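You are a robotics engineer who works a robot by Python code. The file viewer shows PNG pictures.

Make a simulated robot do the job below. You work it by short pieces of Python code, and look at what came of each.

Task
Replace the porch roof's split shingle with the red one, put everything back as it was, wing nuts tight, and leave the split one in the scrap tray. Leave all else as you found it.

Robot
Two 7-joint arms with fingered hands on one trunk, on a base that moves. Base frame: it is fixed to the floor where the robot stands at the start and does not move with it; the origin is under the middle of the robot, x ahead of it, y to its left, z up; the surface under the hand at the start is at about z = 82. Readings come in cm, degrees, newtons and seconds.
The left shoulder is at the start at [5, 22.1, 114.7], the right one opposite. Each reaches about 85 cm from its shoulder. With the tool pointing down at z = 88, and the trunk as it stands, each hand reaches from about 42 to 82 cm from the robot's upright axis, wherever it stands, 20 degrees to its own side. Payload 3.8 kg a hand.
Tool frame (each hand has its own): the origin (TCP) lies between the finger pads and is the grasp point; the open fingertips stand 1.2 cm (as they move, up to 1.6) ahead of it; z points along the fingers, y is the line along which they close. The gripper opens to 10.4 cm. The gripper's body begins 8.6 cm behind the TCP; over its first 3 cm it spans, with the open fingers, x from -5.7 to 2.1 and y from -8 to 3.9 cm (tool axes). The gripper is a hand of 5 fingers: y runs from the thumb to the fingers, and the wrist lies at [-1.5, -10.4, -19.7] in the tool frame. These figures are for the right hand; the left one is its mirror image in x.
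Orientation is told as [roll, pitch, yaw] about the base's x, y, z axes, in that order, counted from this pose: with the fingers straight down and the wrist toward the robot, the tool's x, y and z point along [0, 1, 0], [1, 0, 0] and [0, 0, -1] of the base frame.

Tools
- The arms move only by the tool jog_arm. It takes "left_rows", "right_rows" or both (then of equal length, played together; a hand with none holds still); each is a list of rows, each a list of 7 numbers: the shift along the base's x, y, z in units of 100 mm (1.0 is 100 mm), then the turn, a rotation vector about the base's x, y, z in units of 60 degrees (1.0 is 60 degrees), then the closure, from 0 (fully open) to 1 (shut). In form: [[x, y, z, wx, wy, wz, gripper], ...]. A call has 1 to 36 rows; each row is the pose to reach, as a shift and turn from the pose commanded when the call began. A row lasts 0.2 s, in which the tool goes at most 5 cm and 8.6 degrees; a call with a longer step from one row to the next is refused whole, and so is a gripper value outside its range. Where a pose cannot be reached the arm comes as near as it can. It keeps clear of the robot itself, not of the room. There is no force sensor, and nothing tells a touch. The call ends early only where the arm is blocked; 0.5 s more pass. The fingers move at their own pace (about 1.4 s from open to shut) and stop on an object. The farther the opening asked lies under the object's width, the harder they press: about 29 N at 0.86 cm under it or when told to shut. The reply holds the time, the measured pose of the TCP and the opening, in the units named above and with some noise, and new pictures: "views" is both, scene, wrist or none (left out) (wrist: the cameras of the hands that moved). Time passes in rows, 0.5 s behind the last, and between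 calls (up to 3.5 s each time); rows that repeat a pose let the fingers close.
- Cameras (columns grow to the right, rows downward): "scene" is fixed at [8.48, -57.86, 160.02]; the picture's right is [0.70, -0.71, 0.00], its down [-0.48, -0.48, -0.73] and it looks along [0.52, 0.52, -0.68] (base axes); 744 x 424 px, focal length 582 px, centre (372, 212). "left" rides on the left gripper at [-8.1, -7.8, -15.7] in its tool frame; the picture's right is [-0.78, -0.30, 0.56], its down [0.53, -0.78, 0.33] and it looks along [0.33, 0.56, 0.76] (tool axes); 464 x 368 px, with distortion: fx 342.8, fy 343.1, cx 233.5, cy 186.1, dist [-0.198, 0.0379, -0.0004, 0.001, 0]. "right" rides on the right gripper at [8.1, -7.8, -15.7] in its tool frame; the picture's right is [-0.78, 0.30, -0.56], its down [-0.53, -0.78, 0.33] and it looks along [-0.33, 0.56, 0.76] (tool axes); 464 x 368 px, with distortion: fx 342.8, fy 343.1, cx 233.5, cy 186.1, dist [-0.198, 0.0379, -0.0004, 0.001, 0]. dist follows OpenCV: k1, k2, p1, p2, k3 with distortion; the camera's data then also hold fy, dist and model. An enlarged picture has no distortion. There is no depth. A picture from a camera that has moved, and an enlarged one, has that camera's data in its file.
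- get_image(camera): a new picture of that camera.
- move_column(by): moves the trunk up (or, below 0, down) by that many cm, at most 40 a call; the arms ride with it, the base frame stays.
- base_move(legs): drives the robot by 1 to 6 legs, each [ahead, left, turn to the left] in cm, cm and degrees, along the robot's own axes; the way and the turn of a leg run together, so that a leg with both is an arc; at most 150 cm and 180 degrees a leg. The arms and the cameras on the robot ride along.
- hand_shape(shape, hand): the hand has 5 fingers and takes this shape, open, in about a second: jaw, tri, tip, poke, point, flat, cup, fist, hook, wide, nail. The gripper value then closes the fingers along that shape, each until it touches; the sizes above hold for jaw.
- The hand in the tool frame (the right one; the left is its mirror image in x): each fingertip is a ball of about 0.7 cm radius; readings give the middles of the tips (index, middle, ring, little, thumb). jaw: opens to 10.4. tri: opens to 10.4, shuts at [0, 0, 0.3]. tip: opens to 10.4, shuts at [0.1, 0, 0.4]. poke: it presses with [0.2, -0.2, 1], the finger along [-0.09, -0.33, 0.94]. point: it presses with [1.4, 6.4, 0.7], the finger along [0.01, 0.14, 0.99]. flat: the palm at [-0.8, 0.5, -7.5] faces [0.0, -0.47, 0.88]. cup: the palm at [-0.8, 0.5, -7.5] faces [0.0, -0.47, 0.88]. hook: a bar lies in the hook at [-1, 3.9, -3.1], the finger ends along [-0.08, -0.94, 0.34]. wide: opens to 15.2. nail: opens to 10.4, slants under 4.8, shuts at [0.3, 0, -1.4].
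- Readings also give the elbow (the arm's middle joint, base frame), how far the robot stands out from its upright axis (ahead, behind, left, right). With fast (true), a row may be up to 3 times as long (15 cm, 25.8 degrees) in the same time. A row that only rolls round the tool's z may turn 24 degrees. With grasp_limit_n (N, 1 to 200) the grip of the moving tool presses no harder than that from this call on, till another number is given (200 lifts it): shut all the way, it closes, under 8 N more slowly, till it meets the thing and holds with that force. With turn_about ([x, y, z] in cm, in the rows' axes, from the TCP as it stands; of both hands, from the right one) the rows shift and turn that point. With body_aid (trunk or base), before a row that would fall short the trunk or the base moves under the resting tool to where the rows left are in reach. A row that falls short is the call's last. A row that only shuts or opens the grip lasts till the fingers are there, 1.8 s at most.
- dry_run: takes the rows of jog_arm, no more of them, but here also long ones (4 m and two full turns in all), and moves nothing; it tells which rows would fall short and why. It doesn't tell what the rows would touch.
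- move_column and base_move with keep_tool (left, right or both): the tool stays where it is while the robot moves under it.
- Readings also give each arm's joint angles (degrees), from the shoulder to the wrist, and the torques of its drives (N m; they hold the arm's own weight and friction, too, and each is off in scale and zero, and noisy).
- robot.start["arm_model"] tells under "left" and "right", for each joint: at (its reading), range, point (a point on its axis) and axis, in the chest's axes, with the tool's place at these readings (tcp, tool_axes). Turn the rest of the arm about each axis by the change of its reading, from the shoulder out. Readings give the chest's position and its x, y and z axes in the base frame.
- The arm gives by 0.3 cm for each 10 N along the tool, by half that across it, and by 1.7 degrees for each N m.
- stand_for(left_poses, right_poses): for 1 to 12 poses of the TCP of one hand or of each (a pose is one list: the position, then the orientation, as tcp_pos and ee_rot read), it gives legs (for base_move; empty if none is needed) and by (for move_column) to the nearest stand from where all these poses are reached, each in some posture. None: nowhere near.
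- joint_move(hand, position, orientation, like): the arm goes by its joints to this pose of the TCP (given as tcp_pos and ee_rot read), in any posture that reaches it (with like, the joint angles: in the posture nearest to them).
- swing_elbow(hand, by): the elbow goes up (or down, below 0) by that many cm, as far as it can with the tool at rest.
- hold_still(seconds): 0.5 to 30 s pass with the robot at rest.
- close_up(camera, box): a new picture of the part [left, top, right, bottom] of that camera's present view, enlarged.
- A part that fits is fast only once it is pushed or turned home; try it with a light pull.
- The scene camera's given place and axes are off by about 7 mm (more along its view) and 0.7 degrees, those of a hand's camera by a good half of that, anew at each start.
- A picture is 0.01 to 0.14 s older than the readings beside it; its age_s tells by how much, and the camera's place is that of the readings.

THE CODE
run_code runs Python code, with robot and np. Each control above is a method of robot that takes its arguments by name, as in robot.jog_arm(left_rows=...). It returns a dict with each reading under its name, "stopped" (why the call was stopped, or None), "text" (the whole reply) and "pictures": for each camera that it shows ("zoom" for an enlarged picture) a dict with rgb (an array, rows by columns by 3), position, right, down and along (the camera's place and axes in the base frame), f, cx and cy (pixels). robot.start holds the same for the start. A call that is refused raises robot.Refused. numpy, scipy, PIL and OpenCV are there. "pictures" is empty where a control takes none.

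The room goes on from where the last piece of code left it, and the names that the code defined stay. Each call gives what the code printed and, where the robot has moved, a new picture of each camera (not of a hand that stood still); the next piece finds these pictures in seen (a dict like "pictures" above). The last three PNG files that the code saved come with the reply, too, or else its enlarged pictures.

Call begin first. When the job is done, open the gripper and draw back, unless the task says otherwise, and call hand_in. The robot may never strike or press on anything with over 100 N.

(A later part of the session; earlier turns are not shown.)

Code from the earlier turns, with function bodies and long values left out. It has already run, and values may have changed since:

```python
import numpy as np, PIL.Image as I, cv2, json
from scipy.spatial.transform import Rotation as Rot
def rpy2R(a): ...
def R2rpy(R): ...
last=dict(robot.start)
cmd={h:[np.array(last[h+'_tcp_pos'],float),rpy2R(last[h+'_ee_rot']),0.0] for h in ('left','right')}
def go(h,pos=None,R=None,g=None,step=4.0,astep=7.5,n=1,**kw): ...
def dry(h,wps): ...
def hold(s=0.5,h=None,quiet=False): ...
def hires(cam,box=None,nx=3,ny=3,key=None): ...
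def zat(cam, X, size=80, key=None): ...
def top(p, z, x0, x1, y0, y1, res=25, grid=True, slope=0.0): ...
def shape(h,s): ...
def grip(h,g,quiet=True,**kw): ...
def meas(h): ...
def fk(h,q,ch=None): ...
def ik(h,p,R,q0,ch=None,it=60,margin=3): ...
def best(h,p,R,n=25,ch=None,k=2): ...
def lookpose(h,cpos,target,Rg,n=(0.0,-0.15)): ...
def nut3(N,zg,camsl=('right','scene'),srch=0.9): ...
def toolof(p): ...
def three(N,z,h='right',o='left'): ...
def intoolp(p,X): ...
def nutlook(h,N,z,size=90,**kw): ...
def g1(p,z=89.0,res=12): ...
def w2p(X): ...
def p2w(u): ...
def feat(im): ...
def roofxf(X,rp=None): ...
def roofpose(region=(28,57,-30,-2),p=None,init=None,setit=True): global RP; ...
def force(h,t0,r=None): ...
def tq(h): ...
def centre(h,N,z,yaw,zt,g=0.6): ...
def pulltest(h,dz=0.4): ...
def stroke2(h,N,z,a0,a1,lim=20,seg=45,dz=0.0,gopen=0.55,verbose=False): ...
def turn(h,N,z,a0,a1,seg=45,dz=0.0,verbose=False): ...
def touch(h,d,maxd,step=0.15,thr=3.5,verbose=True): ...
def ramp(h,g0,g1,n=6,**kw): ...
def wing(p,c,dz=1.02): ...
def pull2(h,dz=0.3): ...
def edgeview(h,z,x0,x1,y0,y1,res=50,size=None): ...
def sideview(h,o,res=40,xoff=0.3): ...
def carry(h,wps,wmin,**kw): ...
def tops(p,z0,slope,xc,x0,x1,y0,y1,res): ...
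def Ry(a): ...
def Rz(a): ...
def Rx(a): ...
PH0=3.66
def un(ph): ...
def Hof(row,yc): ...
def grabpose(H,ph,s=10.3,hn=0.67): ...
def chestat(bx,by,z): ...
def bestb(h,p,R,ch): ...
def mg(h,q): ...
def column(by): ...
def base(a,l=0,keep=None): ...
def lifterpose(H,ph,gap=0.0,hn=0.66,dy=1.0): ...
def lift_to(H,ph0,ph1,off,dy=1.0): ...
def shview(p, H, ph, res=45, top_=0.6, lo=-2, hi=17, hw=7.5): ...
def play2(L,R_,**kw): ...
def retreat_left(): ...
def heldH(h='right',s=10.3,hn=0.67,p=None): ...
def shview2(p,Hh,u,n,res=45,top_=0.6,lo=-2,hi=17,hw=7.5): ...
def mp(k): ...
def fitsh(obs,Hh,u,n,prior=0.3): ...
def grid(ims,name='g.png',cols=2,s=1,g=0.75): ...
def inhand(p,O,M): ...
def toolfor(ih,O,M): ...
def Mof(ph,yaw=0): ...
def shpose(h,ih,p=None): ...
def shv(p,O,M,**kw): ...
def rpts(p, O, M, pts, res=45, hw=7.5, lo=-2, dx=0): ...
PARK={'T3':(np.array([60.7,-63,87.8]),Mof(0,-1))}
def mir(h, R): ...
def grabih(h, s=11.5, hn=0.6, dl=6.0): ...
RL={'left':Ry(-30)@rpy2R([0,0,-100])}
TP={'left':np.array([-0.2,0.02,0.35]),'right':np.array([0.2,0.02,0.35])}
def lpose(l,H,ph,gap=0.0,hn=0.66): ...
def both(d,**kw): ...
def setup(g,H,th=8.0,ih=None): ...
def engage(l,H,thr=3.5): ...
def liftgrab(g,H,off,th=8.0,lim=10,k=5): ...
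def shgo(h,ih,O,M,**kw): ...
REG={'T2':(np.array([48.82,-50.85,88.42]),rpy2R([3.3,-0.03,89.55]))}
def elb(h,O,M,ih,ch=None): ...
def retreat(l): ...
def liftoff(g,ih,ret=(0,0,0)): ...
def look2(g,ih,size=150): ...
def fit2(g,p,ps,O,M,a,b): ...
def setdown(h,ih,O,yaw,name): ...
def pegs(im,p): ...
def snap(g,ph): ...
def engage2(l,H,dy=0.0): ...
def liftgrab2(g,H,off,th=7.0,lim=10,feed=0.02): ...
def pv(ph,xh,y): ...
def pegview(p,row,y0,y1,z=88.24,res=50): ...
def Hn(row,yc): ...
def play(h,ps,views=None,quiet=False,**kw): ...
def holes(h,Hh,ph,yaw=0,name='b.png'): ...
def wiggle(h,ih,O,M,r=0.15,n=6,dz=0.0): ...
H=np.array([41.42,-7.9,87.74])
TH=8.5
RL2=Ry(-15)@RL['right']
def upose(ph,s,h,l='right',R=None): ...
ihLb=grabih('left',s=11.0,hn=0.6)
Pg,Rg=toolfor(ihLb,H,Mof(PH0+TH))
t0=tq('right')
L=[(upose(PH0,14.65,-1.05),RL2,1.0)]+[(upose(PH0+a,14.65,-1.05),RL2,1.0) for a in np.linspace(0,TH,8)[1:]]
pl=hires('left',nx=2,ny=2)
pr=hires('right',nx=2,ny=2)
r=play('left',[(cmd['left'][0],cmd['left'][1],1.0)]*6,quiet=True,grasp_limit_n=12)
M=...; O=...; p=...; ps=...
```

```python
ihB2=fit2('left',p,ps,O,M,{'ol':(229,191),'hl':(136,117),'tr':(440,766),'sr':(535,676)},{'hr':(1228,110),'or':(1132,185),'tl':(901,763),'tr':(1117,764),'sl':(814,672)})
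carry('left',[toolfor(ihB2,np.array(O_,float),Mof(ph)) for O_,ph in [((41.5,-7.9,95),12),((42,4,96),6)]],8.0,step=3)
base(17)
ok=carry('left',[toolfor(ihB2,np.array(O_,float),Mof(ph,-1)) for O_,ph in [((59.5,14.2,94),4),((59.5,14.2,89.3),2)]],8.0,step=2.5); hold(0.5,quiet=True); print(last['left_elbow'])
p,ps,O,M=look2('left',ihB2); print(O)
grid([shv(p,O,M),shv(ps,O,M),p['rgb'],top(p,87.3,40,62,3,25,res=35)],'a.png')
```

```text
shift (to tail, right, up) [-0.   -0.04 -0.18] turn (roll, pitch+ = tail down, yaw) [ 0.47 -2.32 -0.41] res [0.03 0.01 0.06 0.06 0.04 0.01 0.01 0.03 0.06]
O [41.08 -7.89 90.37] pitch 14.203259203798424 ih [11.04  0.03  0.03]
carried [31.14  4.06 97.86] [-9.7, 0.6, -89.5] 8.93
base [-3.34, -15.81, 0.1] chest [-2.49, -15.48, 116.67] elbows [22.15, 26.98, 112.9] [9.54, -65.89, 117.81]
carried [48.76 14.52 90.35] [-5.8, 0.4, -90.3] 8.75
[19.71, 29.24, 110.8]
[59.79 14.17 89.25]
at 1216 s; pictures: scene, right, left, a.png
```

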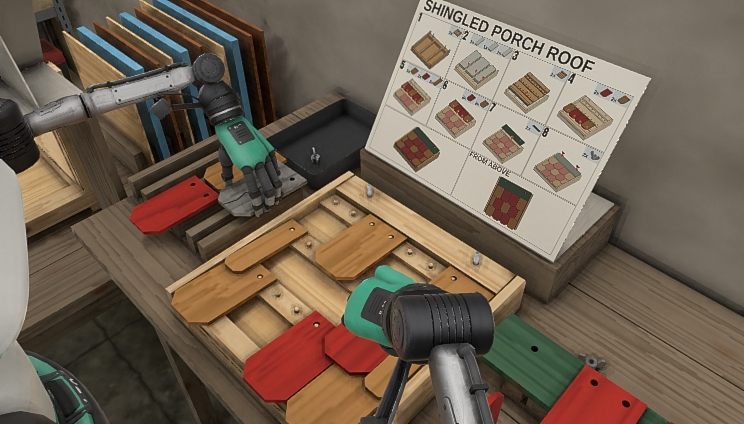

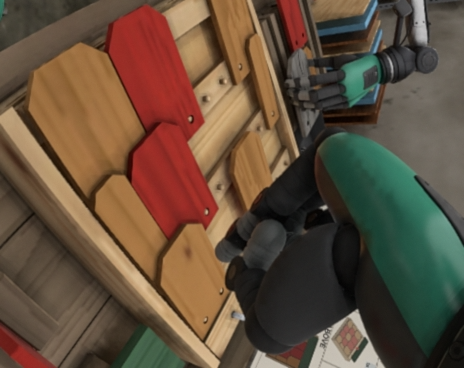

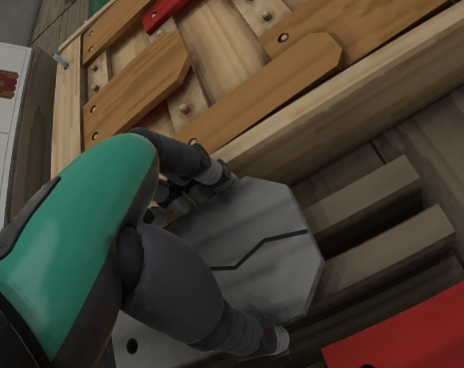

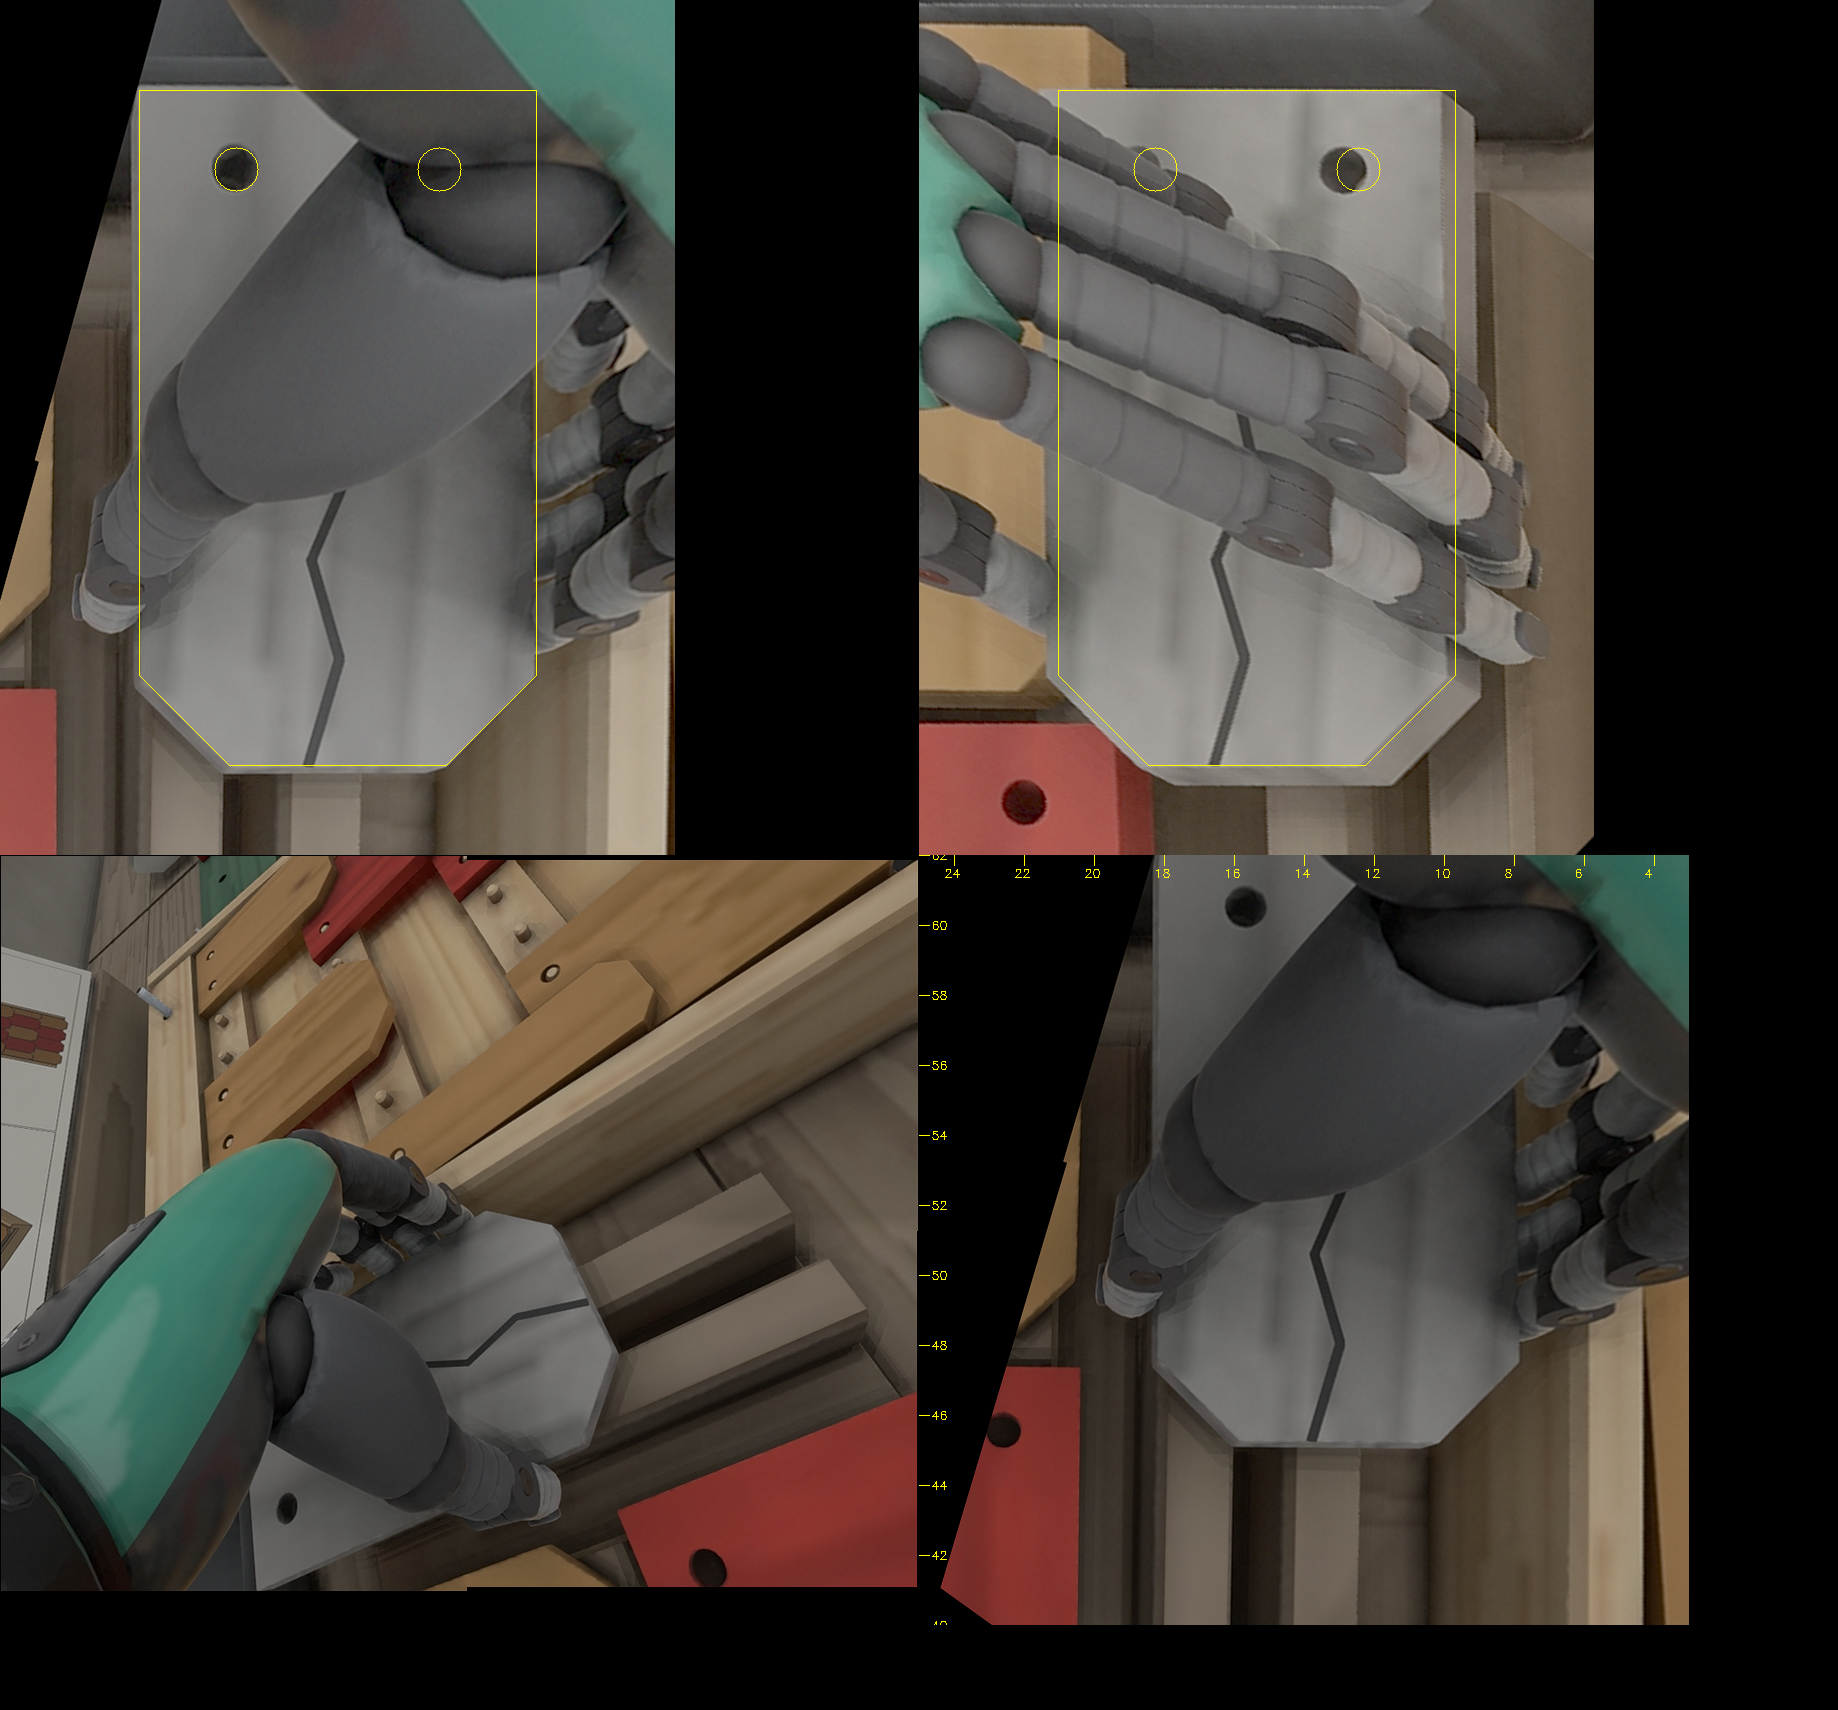

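```python
def setdown(h,ih,O,yaw,name,g=0.0,up=6):
    O=np.array(O,float)
    shgo(h,ih,O+[0,0,1.2],Mof(1.5,yaw),step=0.6); t0=tq(h)
    shgo(h,ih,O+[0,0,0.5],Mof(1.0,yaw),step=0.5); print(force(h,t0))
    for dz in (0.25,0.05,-0.08):
        shgo(h,ih,O+[0,0,dz],Mof(0.2,yaw),step=0.3); F=force(h,t0); print(dz,F,meas(h)[0]-cmd[h][0])
        if F[2]<-2.5: break
    grip(h,g); hold(0.5,quiet=True); M=Mof(0,yaw); print('open',last[h+'_grip_width'],force(h,t0))
    p=hires(h,nx=2,ny=2); im1=shv(p,O,M); REG[name]=(cmd[h][0].copy(),cmd[h][1].copy()); PARK[name]=(O,M)
    go(h,cmd[h][0]+[0,0,up],step=1.5,quiet=True); hold(0.5,quiet=True)
    p=hires(h,nx=2,ny=2); grid([im1,shv(p,O,M)],'a.png')
setdown('left',ihB2,(59.4,13.95,86.9),-1,'B2',g=0.07)
```

```text
[-1.    0.02 -0.01]
0.25 [-0.96  0.88  0.16] [0.11 0.07 0.06]
0.05 [-1.01 -0.04  0.4 ] [0.03 0.22 0.03]
-0.08 [-0.33 -0.08 -0.72] [-0.    0.19  0.11]
open 9.35 [-1.09 -2.2   0.63]
at 1224 s; pictures: scene, left, a.png
```

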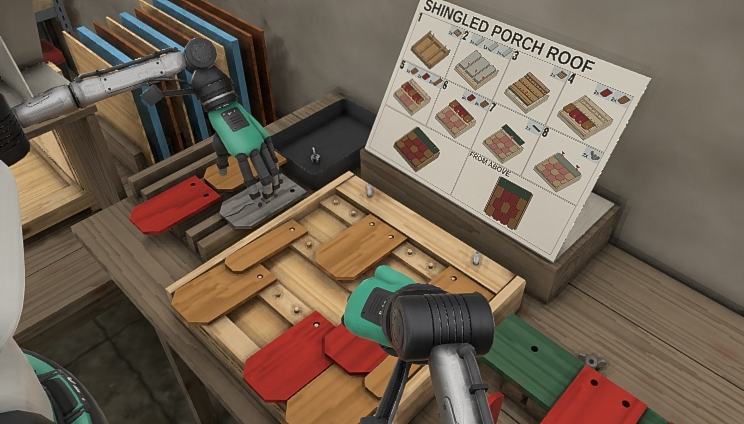

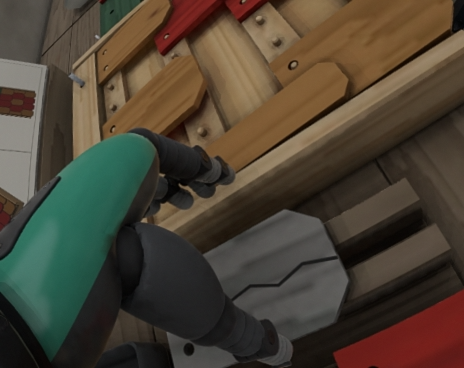

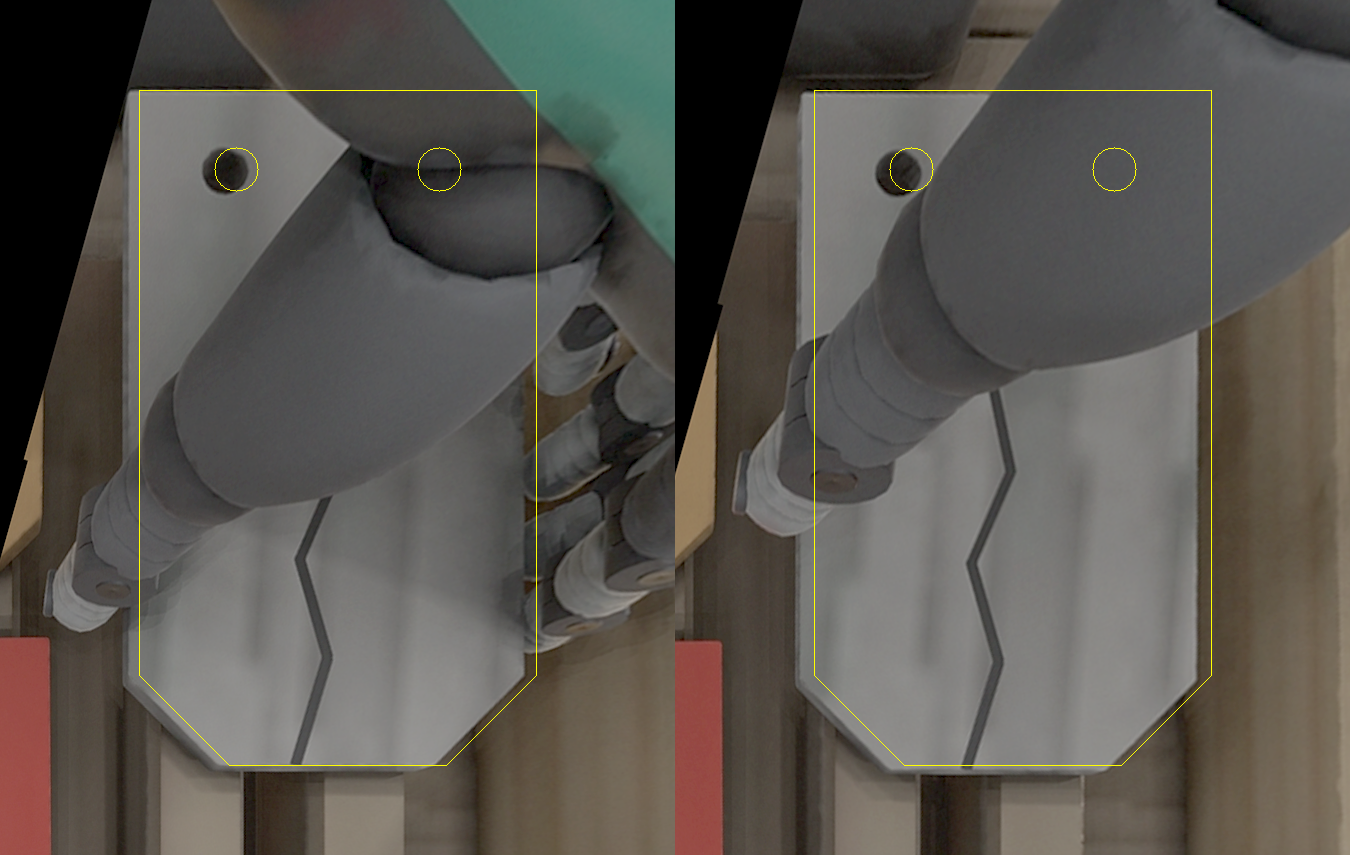

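```python
PARK['B2']=(np.array([59.33,14.23,86.9]),Mof(0,-1))
go('left',(46,14,102),quiet=True)
OS=np.array([40.7,-42.25,82.9]); MS=np.array([[0,0,1.],[-1,0,0],[0,-1,0]]).T
print(MS,np.linalg.det(MS))
ihS=grabih('right',s=11.6,hn=0.58,dl=2.5); Ps,Rs=toolfor(ihS,OS,MS); print(Ps,Rs,R2rpy(Rs))
q=np.array(last['right_joint angles']); print(q)
def trace(h,wps,q=None,ch=None,n=6):
    q=np.array(last[h+'_joint angles']) if q is None else q; p,R=cmd[h][0],cmd[h][1]
    for p1,R1 in wps:
        p1=np.array(p1,float); rv=Rot.from_matrix(R1@R.T).as_rotvec()
        for i in range(1,n+1):
            q,e=ik(h,p+(p1-p)*i/n,Rot.from_rotvec(rv*i/n).as_matrix()@R,q,ch,margin=6)
        p,R=p1,R1; pts=fk(h,q,ch)[2]; print(np.round(p1),'q',np.round(q),'e',round(e,2),'elbow',np.round(pts[3]),'wrist',np.round(pts[5]))
    return q
wps=[((42,-40,110),rpy2R([0,0,60])),((42,-42.8,110),rpy2R([0,0,0])),(Ps+[0,0,12],Rs),(Ps,Rs)]
trace('right',wps); print(dry('right',wps))
for s in best('right',Ps,Rs,k=4): print(np.round(s),np.round(fk('right',s)[2][3]))
```

```text
[[ 0. -1.  0.]
 [ 0.  0. -1.]
 [ 1.  0.  0.]] 1.0
[ 40.7  -42.83  94.5 ] [[ 0.    1.    0.  ]
 [-0.04  0.    1.  ]
 [ 1.   -0.    0.04]] [92.5  0.   0. ]
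[109.4  80.  -90.9 131.6 107.3 -55.7 -59.9]
[ 42. -40. 110.] q [116.  77. -88. 109. 117. -74. -25.] e 0.0 elbow [ 11. -65. 119.] wrist [ 38. -50. 130.]
[ 42. -43. 110.] q [122.  80. -90. 126.  81. -81.  47.] e 0.0 elbow [  9. -66. 119.] wrist [ 32. -44. 130.]
[ 41. -43. 106.] q [ 142.  115. -141.  116.  158.  -42.    3.] e 1.74 elbow [ -4. -65. 107.] wrist [ 29. -62. 106.]
[ 41. -43.  94.] q [ 129.  113. -141.  116.  158.  -36.   -7.] e 6.36 elbow [ -5. -65. 109.] wrist [ 26. -62. 100.]
every row is in reach
right fingertips at the last pose, as now bent (base frame): [[40.8, -42.5, 94.6], [40.4, -47.5, 93.3], [40.1, -48.2, 91.7], [40.0, -48.8, 90.5], [40.5, -47.0, 94.9]]
[  3.  13.  33.  99. 104. -82.  14.] [  2. -46.  88.]
[  4.  11.  34.  99. 102. -84.  14.] [  3. -45.  88.]
[-16.  73.  -5.  99.   6.  49. 145.] [  1. -65. 107.]
[  87.   86. -121.   99.   34.   54.  126.] [  6. -67. 114.]
at 1225 s; pictures: scene, left
```

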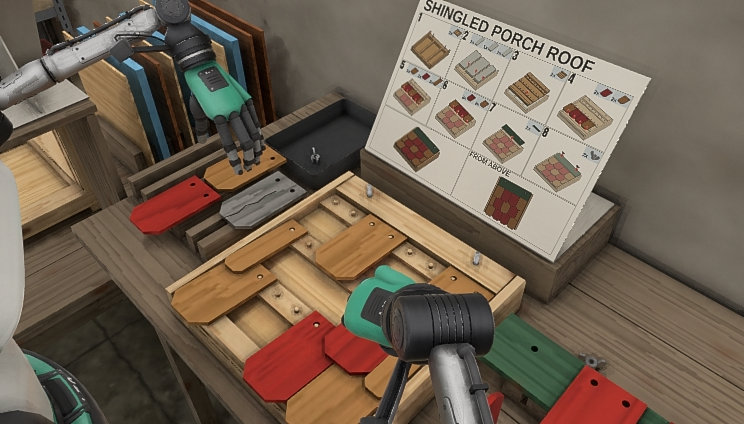

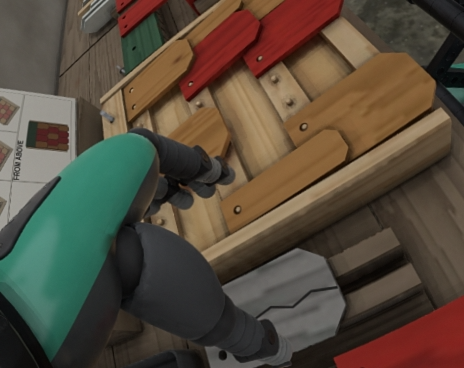

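```python
go('right',(44,-32,110),quiet=True); shape('right','jaw')
base(-14)
wps=[((36,-38,111),rpy2R([0,0,60])),((40.7,-42.8,111),rpy2R([0,0,0])),((40.7,-42.8,111),rpy2R([45,0,0])),(Ps+[0,0,14],Rs),(Ps,Rs)]
trace('right',wps); print(dry('right',wps))
for w in wps[:2]:
    r=go('right',w[0],w[1],g=0.0,quiet=True); print(r['right_joint angles'],r['right_elbow'],meas('right')[0]-cmd['right'][0])
```

```text
base [-17.25, -15.89, 0.2] chest [-17.01, -15.49, 116.64] elbows [3.31, 30.95, 114.34] [-0.25, -64.09, 119.77]
[ 36. -38. 111.] q [115.  60. -90.  89. 117. -73. -30.] e 0.0 elbow [  4. -61. 121.] wrist [ 32. -48. 131.]
[ 41. -43. 111.] q [ 124.   59. -100.   96.   82.  -72.   38.] e 0.0 elbow [  3. -61. 124.] wrist [ 30. -44. 131.]
[ 41. -43. 111.] q [109.  72. -92.  89. 122. -50.  25.] e 0.0 elbow [ -2. -65. 118.] wrist [ 30. -58. 124.]
[ 41. -43. 108.] q [ 41.  63. -31.  81. 158. -47.   4.] e 0.01 elbow [ -3. -63. 106.] wrist [ 30. -62. 106.]
[ 41. -43.  94.] q [ 35.  51. -31.  66. 157. -56. -13.] e 0.0 elbow [ -2. -59. 100.] wrist [ 30. -62.  92.]
every row is in reach
right fingertips at the last pose, as now bent (base frame): [[46.7, -42.5, 95.1], [46.7, -42.4, 93.4], [46.8, -42.7, 91.7], [46.2, -44.4, 90.1], [34.9, -42.6, 94.5]]
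[113.0, 59.8, -87.0, 89.0, 115.7, -74.3, -28.7] [3.79, -61.39, 120.96] [ 0.04 -0.02 -0.07]
[117.9, 59.8, -92.7, 95.9, 79.8, -74.2, 38.1] [3.4, -61.32, 121.71] [ 0.18 -0.01 -0.17]
at 1234 s; pictures: scene, right, left
```

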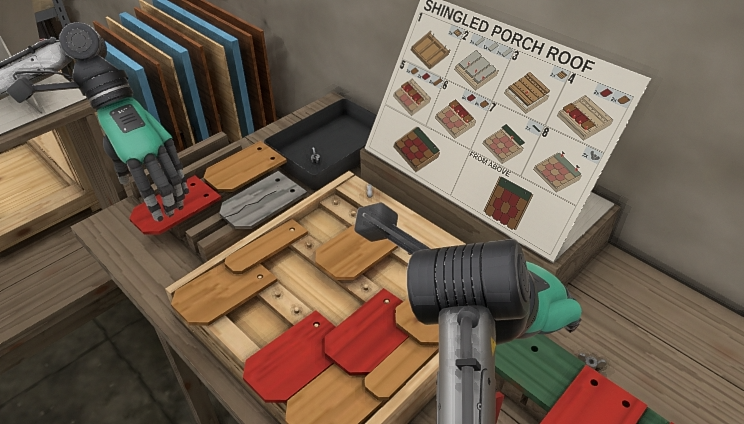

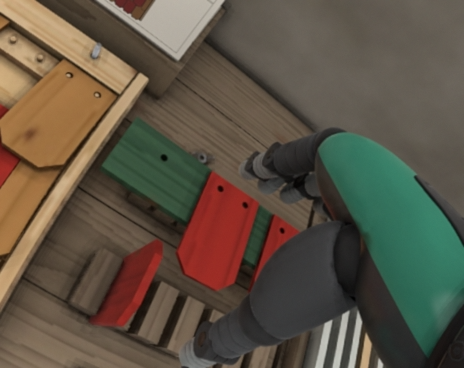

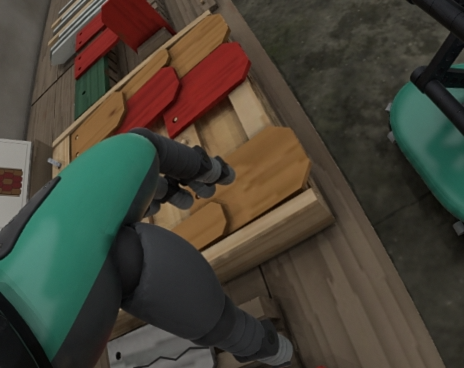

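```python
pa=hires('right',nx=2,ny=2,key='sp_a')
for w in [wps[2],(Ps+[0,0,14],Rs)]:
    r=go('right',w[0],w[1],g=0.0,astep=6,quiet=True); print(r['right_joint angles'],r['right_elbow'],meas('right')[0]-cmd['right'][0])
r=go('right',Ps+[0,-4,10],quiet=True); hold(0.7,quiet=True); print(r['right_joint angles'],r['right_elbow'])
pb=hires('right',nx=2,ny=2,key='sp_b'); pl=zat('left',OS+[0,0,9],130,key='sp_l')
grid([shv(pa,OS,MS),shv(pb,OS,MS),shv(pl,OS,MS),pb['rgb']],'a.png',cols=2)
```

```text
[101.1, 72.5, -82.0, 89.7, 117.8, -52.3, 26.4] [-1.19, -64.75, 117.25] [ 0.03  0.02 -0.02]
[46.2, 66.9, -38.8, 82.2, 165.0, -46.2, -0.5] [-2.7, -63.64, 107.01] [-0.03 -0.1   0.03]
[38.8, 59.9, -27.0, 71.9, 156.3, -56.1, -0.4] [-2.02, -61.84, 104.07]
at 1240 s; pictures: scene, right, a.png
```

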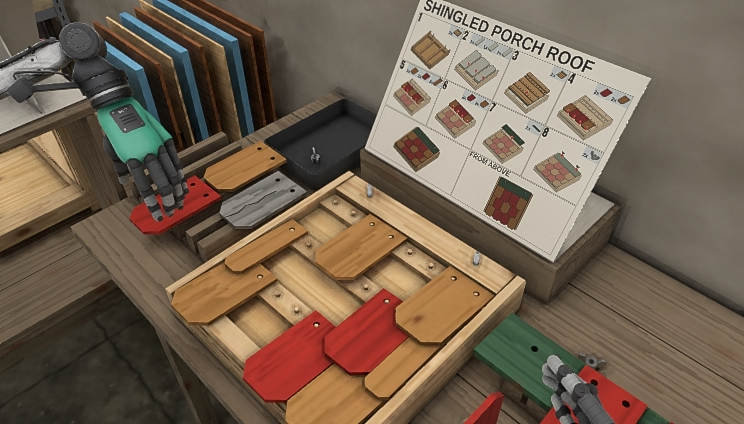

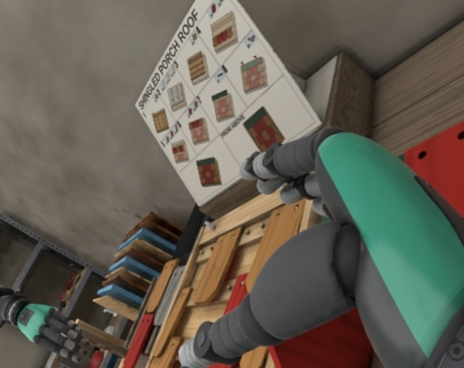

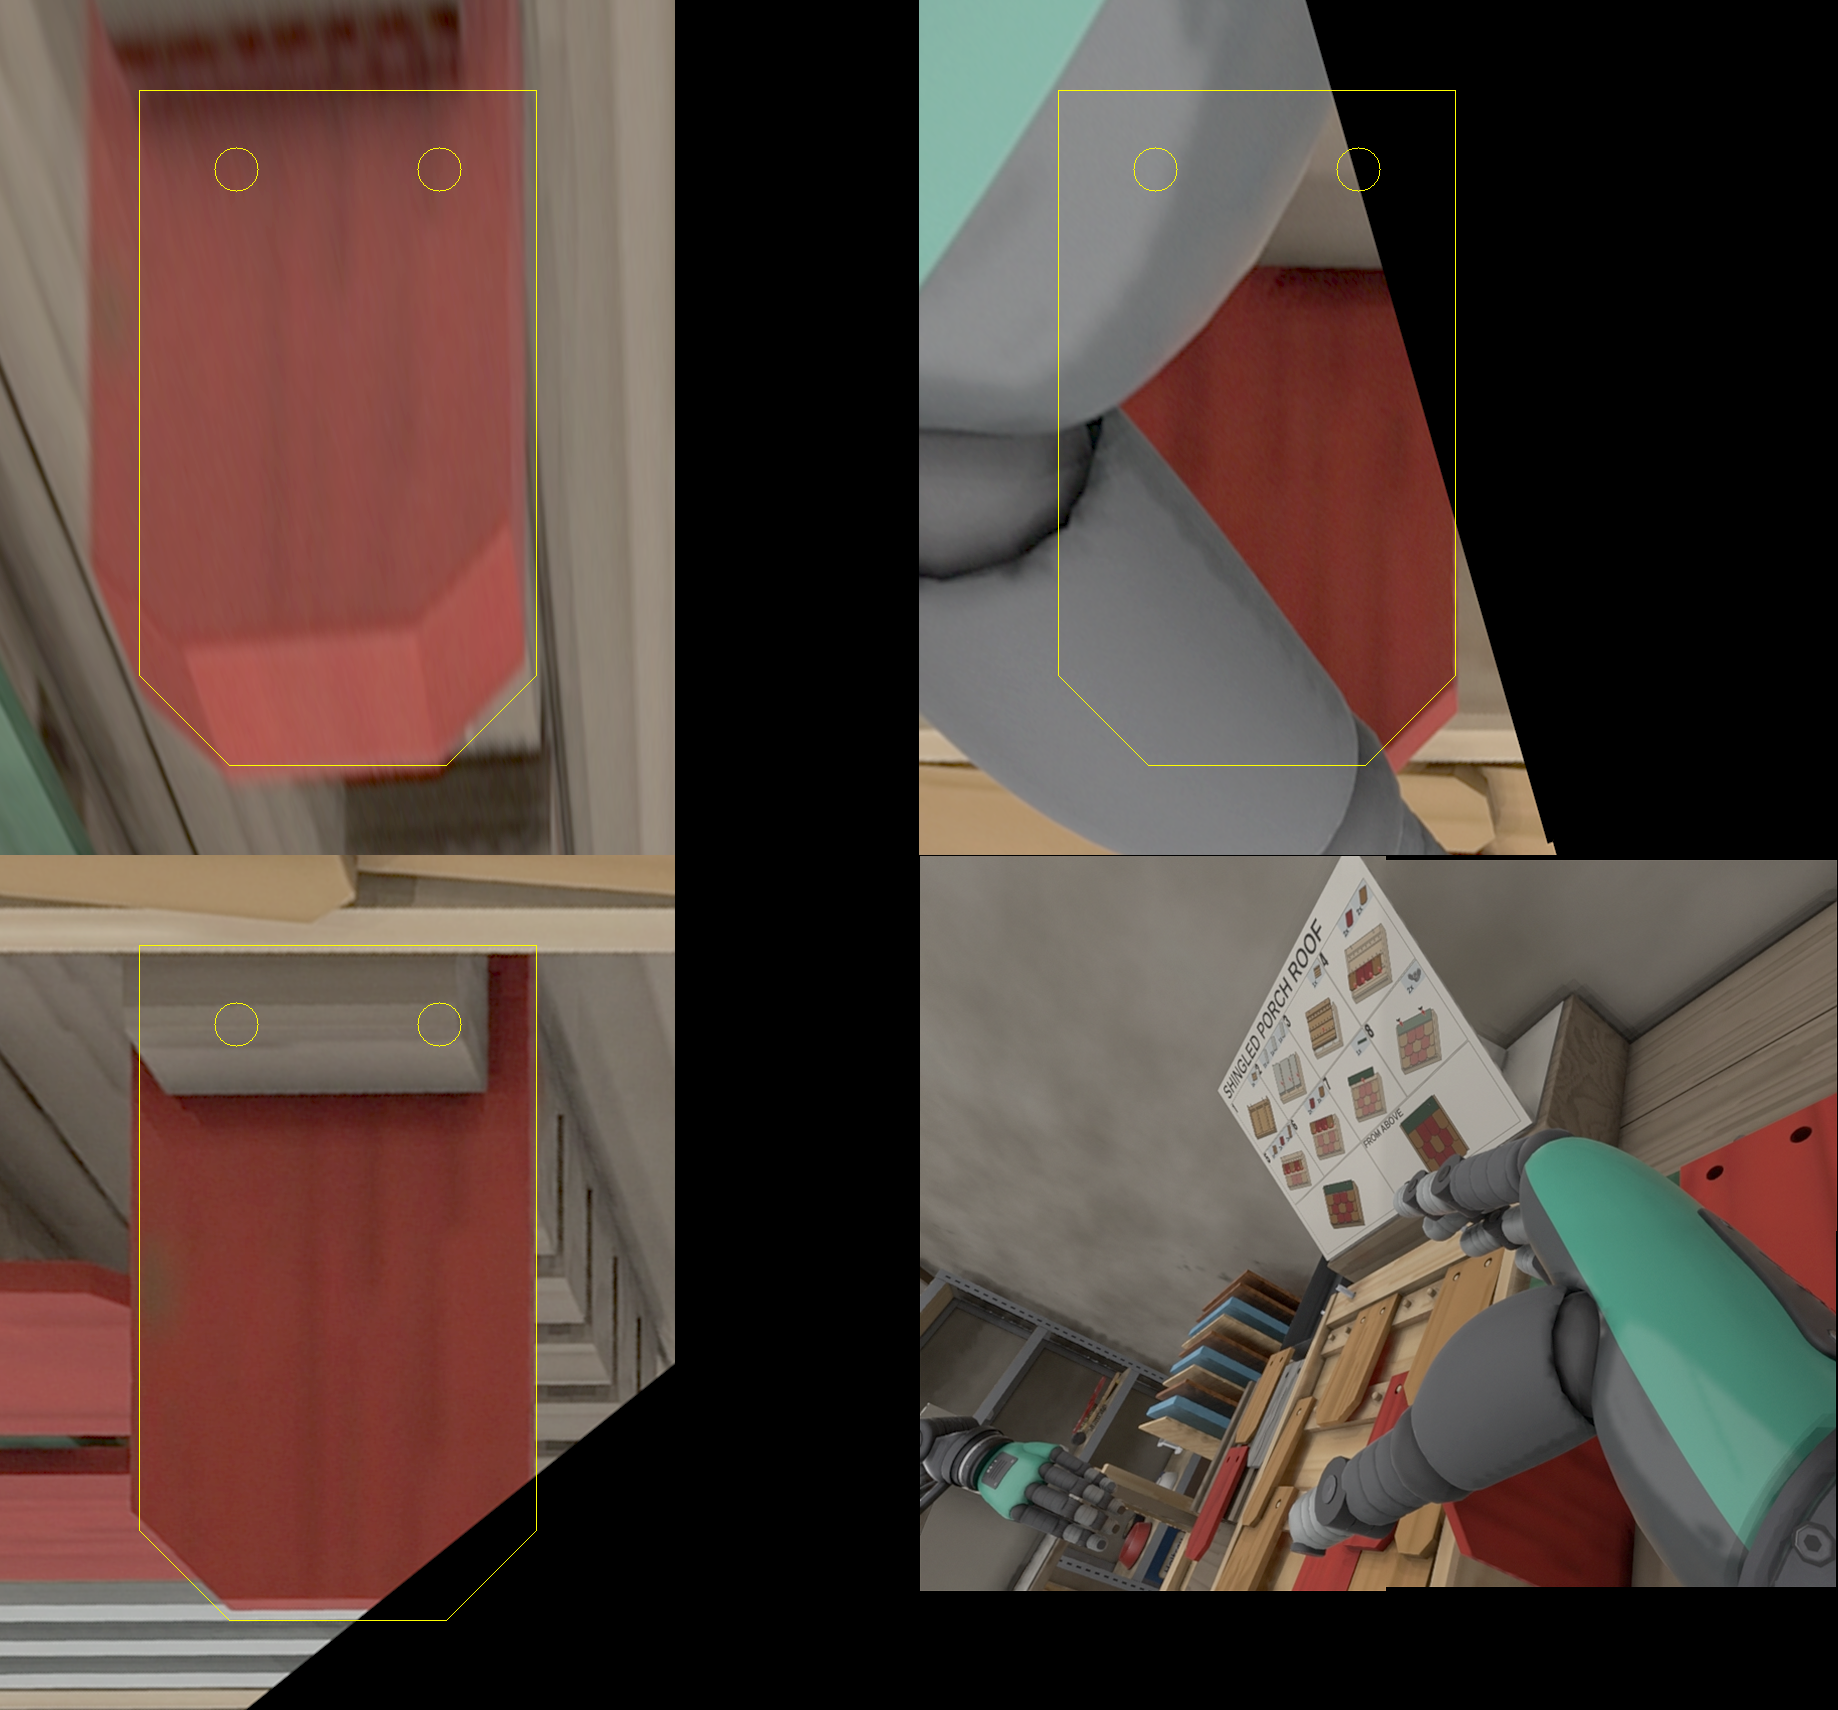

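```python
a=rpts(pa,OS,MS,{'tl_':(187,648),'tr_':(415,626),'sl_':(95,560),'sr_':(508,525),'tl':(228,785),'tr':(441,775),'sr':(525,660)})
b=rpts(pb,OS,MS,{'sr':(535,678),'sr_':(538,710)})
c=rpts(pl,OS,MS,{'sl_':(131,655),'tl_':(222,743)})
OS2,MS2=fitsh([(pa,a),(pb,b),(pl,c)],OS,MS[:,0],MS[:,2],prior=3)
print(OS2,MS2)
grid([shv(pa,OS2,MS2),shv(pb,OS2,MS2),shv(pl,OS2,MS2),pa['rgb']],'a.png',cols=2)
```

```text
shift (to tail, right, up) [-0.13  0.03 -0.13] turn (roll, pitch+ = tail down, yaw) [-1.63 -1.54 -2.23] res [0.1  0.14 0.05 0.15 0.15 0.13 0.13 0.09 0.11 0.07 0.18]
[ 40.29 -41.85  82.79] [[ 0.04 -1.   -0.03]
 [-0.03  0.03 -1.  ]
 [ 1.    0.04 -0.03]]
at 1240 s; pictures: a.png
```

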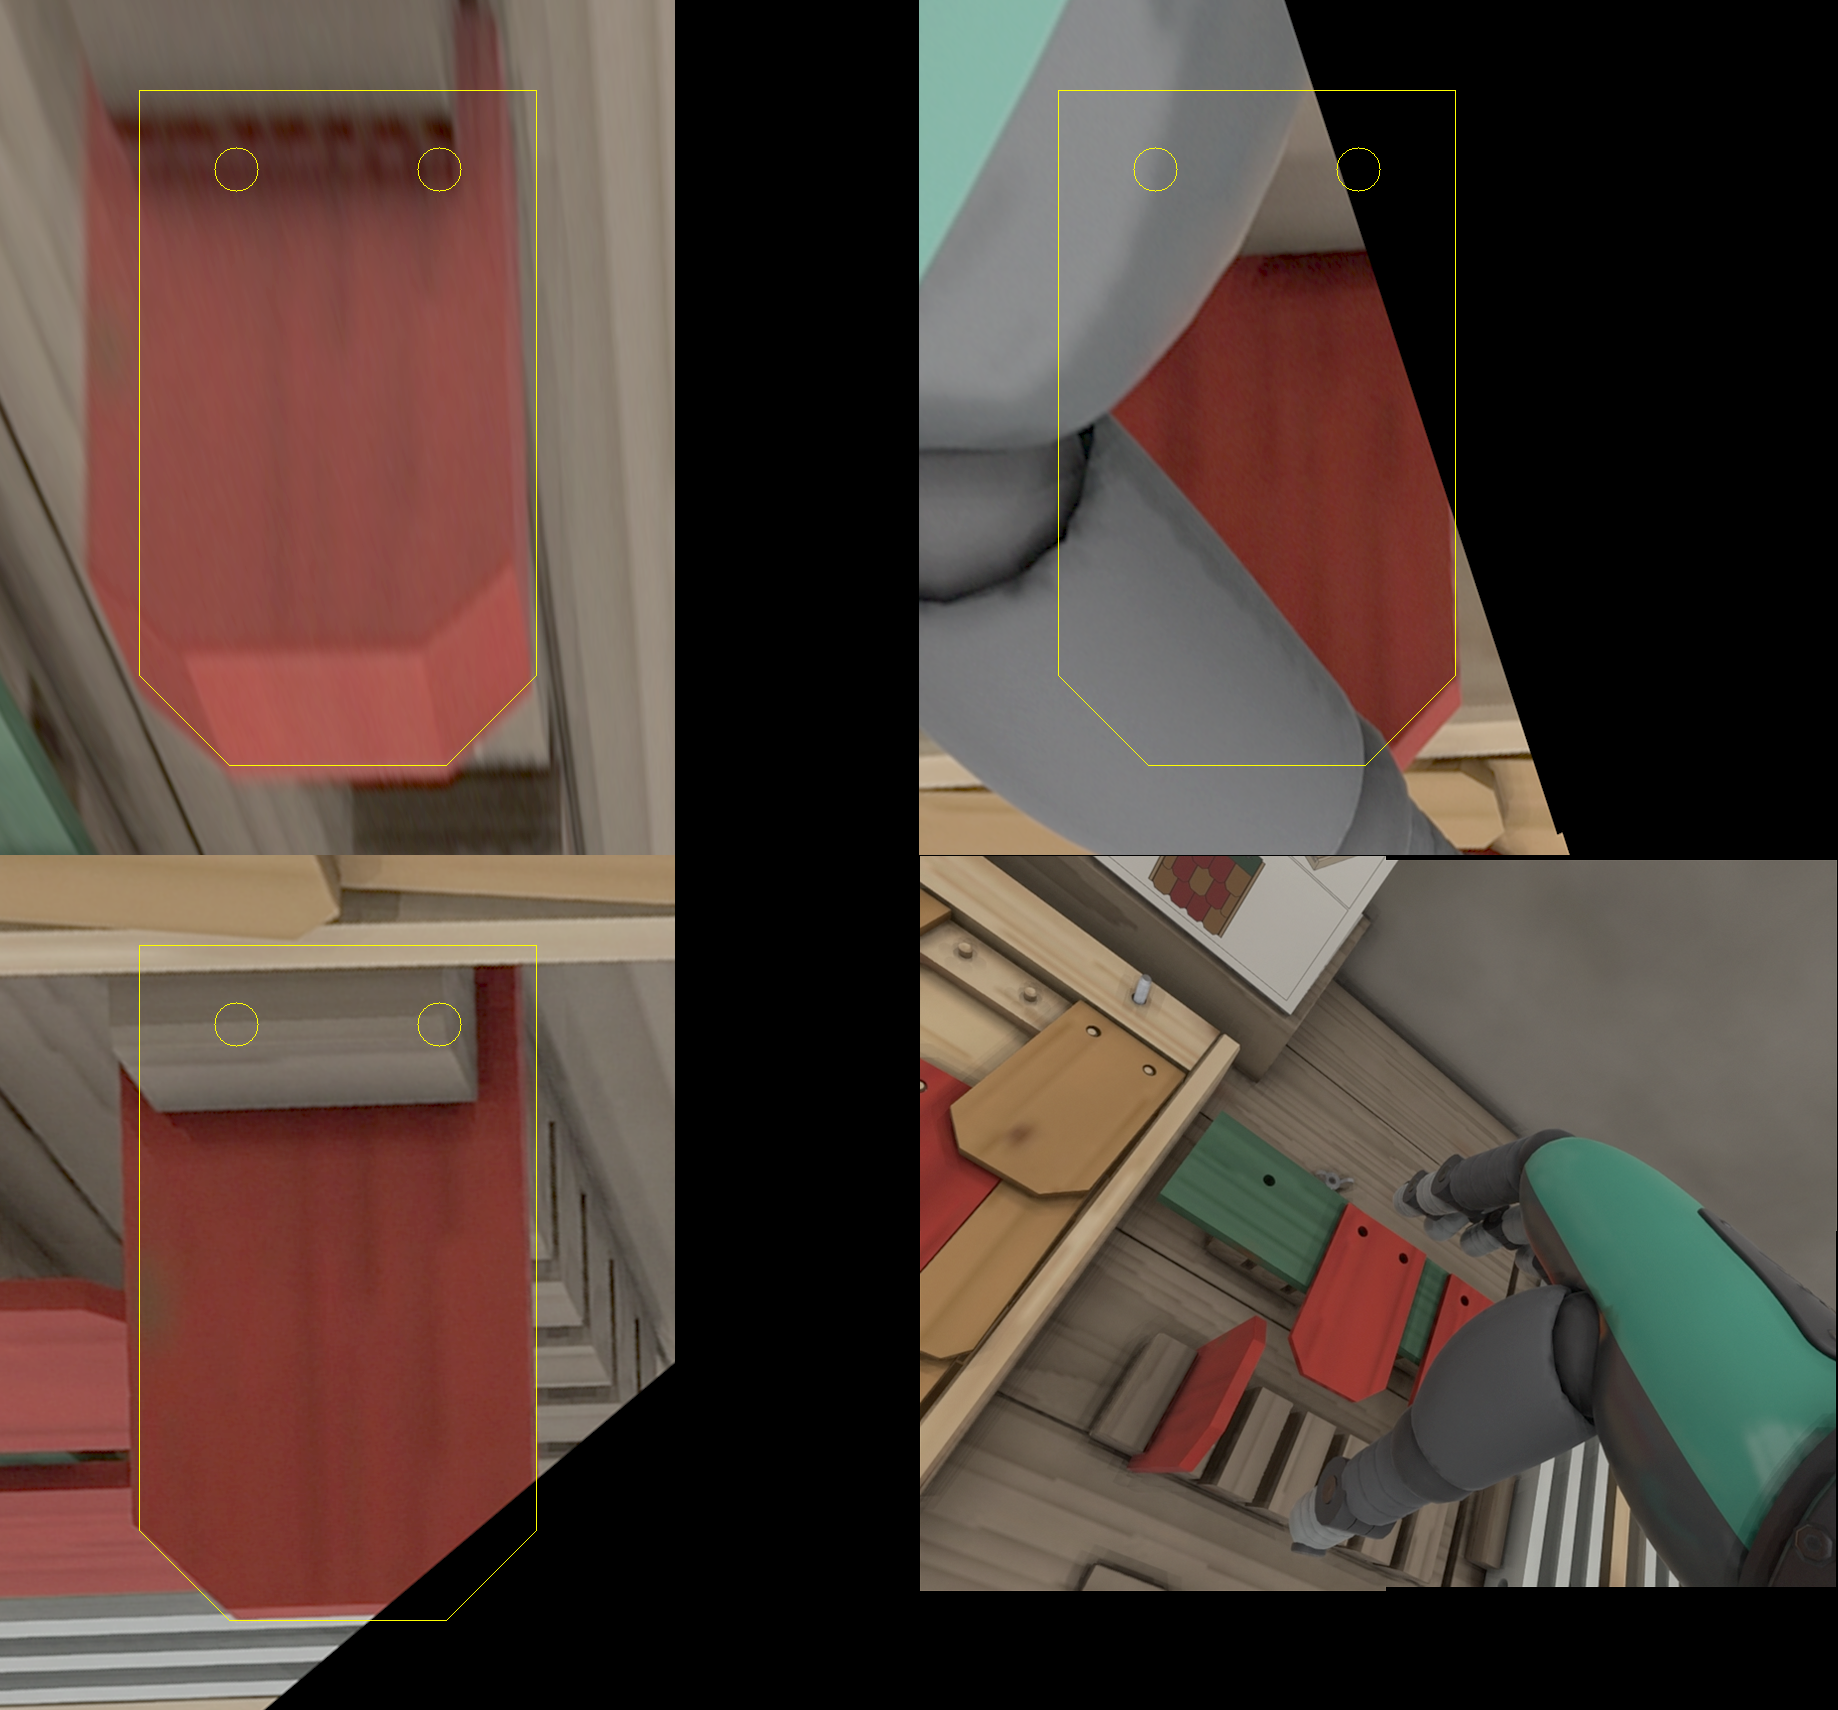

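```python
OS=np.array([40.72,-42.17,82.75]); MS=Rz(-1.2)@np.array([[0,0,1.],[-1,0,0],[0,-1,0]]).T
ihS=grabih('right',s=11.8,hn=0.58,dl=2.5); Ps,Rs=toolfor(ihS,OS,MS)
go('right',Ps+[0,0,8],Rs,quiet=True,step=2); go('right',Ps+[0,0,3],quiet=True,step=1.5); t0=tq('right')
for dz in (2,1.2,0.6):
    r=go('right',Ps+[0,0,dz],quiet=True,step=0.6); print(dz,force('right',t0),meas('right')[0]-cmd['right'][0],r['right_elbow'],r['right_joint angles'])
Pl,Rl=lookpose('left',np.array([30,-12,106.]),[43,-44,92],[-45,0,-90],n=(0.15,-0.25)); print(Pl,R2rpy(Rl)); print(dry('left',[(Pl,Rl)]))
p=hires('right',nx=2,ny=2)
grid([shv(p,OS,MS),p['rgb']],'a.png')
```

```text
2 [-0.12 -0.18 -0.09] [0.08 0.12 0.11] [-2.56, -57.53, 97.77] [28.1, 45.6, -14.3, 71.3, 141.2, -55.7, -2.4]
1.2 [0.09 0.58 0.38] [ 0.04 -0.03  0.01] [-2.39, -57.77, 97.19] [28.4, 44.6, -14.4, 69.5, 141.0, -56.5, -3.5]
0.6 [0.63 1.55 0.09] [ 0.02 -0.02 -0.15] [-2.14, -57.19, 97.14] [28.5, 43.9, -14.4, 68.5, 140.8, -57.0, -4.4]
[ 38.57 -22.88  92.39] [-27.32 -22.5  -51.52]
every row is in reach
left fingertips at the last pose, as now bent (base frame): [[41.3, -27.3, 94.3], [42.7, -26.6, 93.6], [44.1, -25.7, 93.1], [45.3, -24.0, 93.9], [35.4, -18.9, 89.9]]
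at 1244 s; pictures: scene, right, a.png
```

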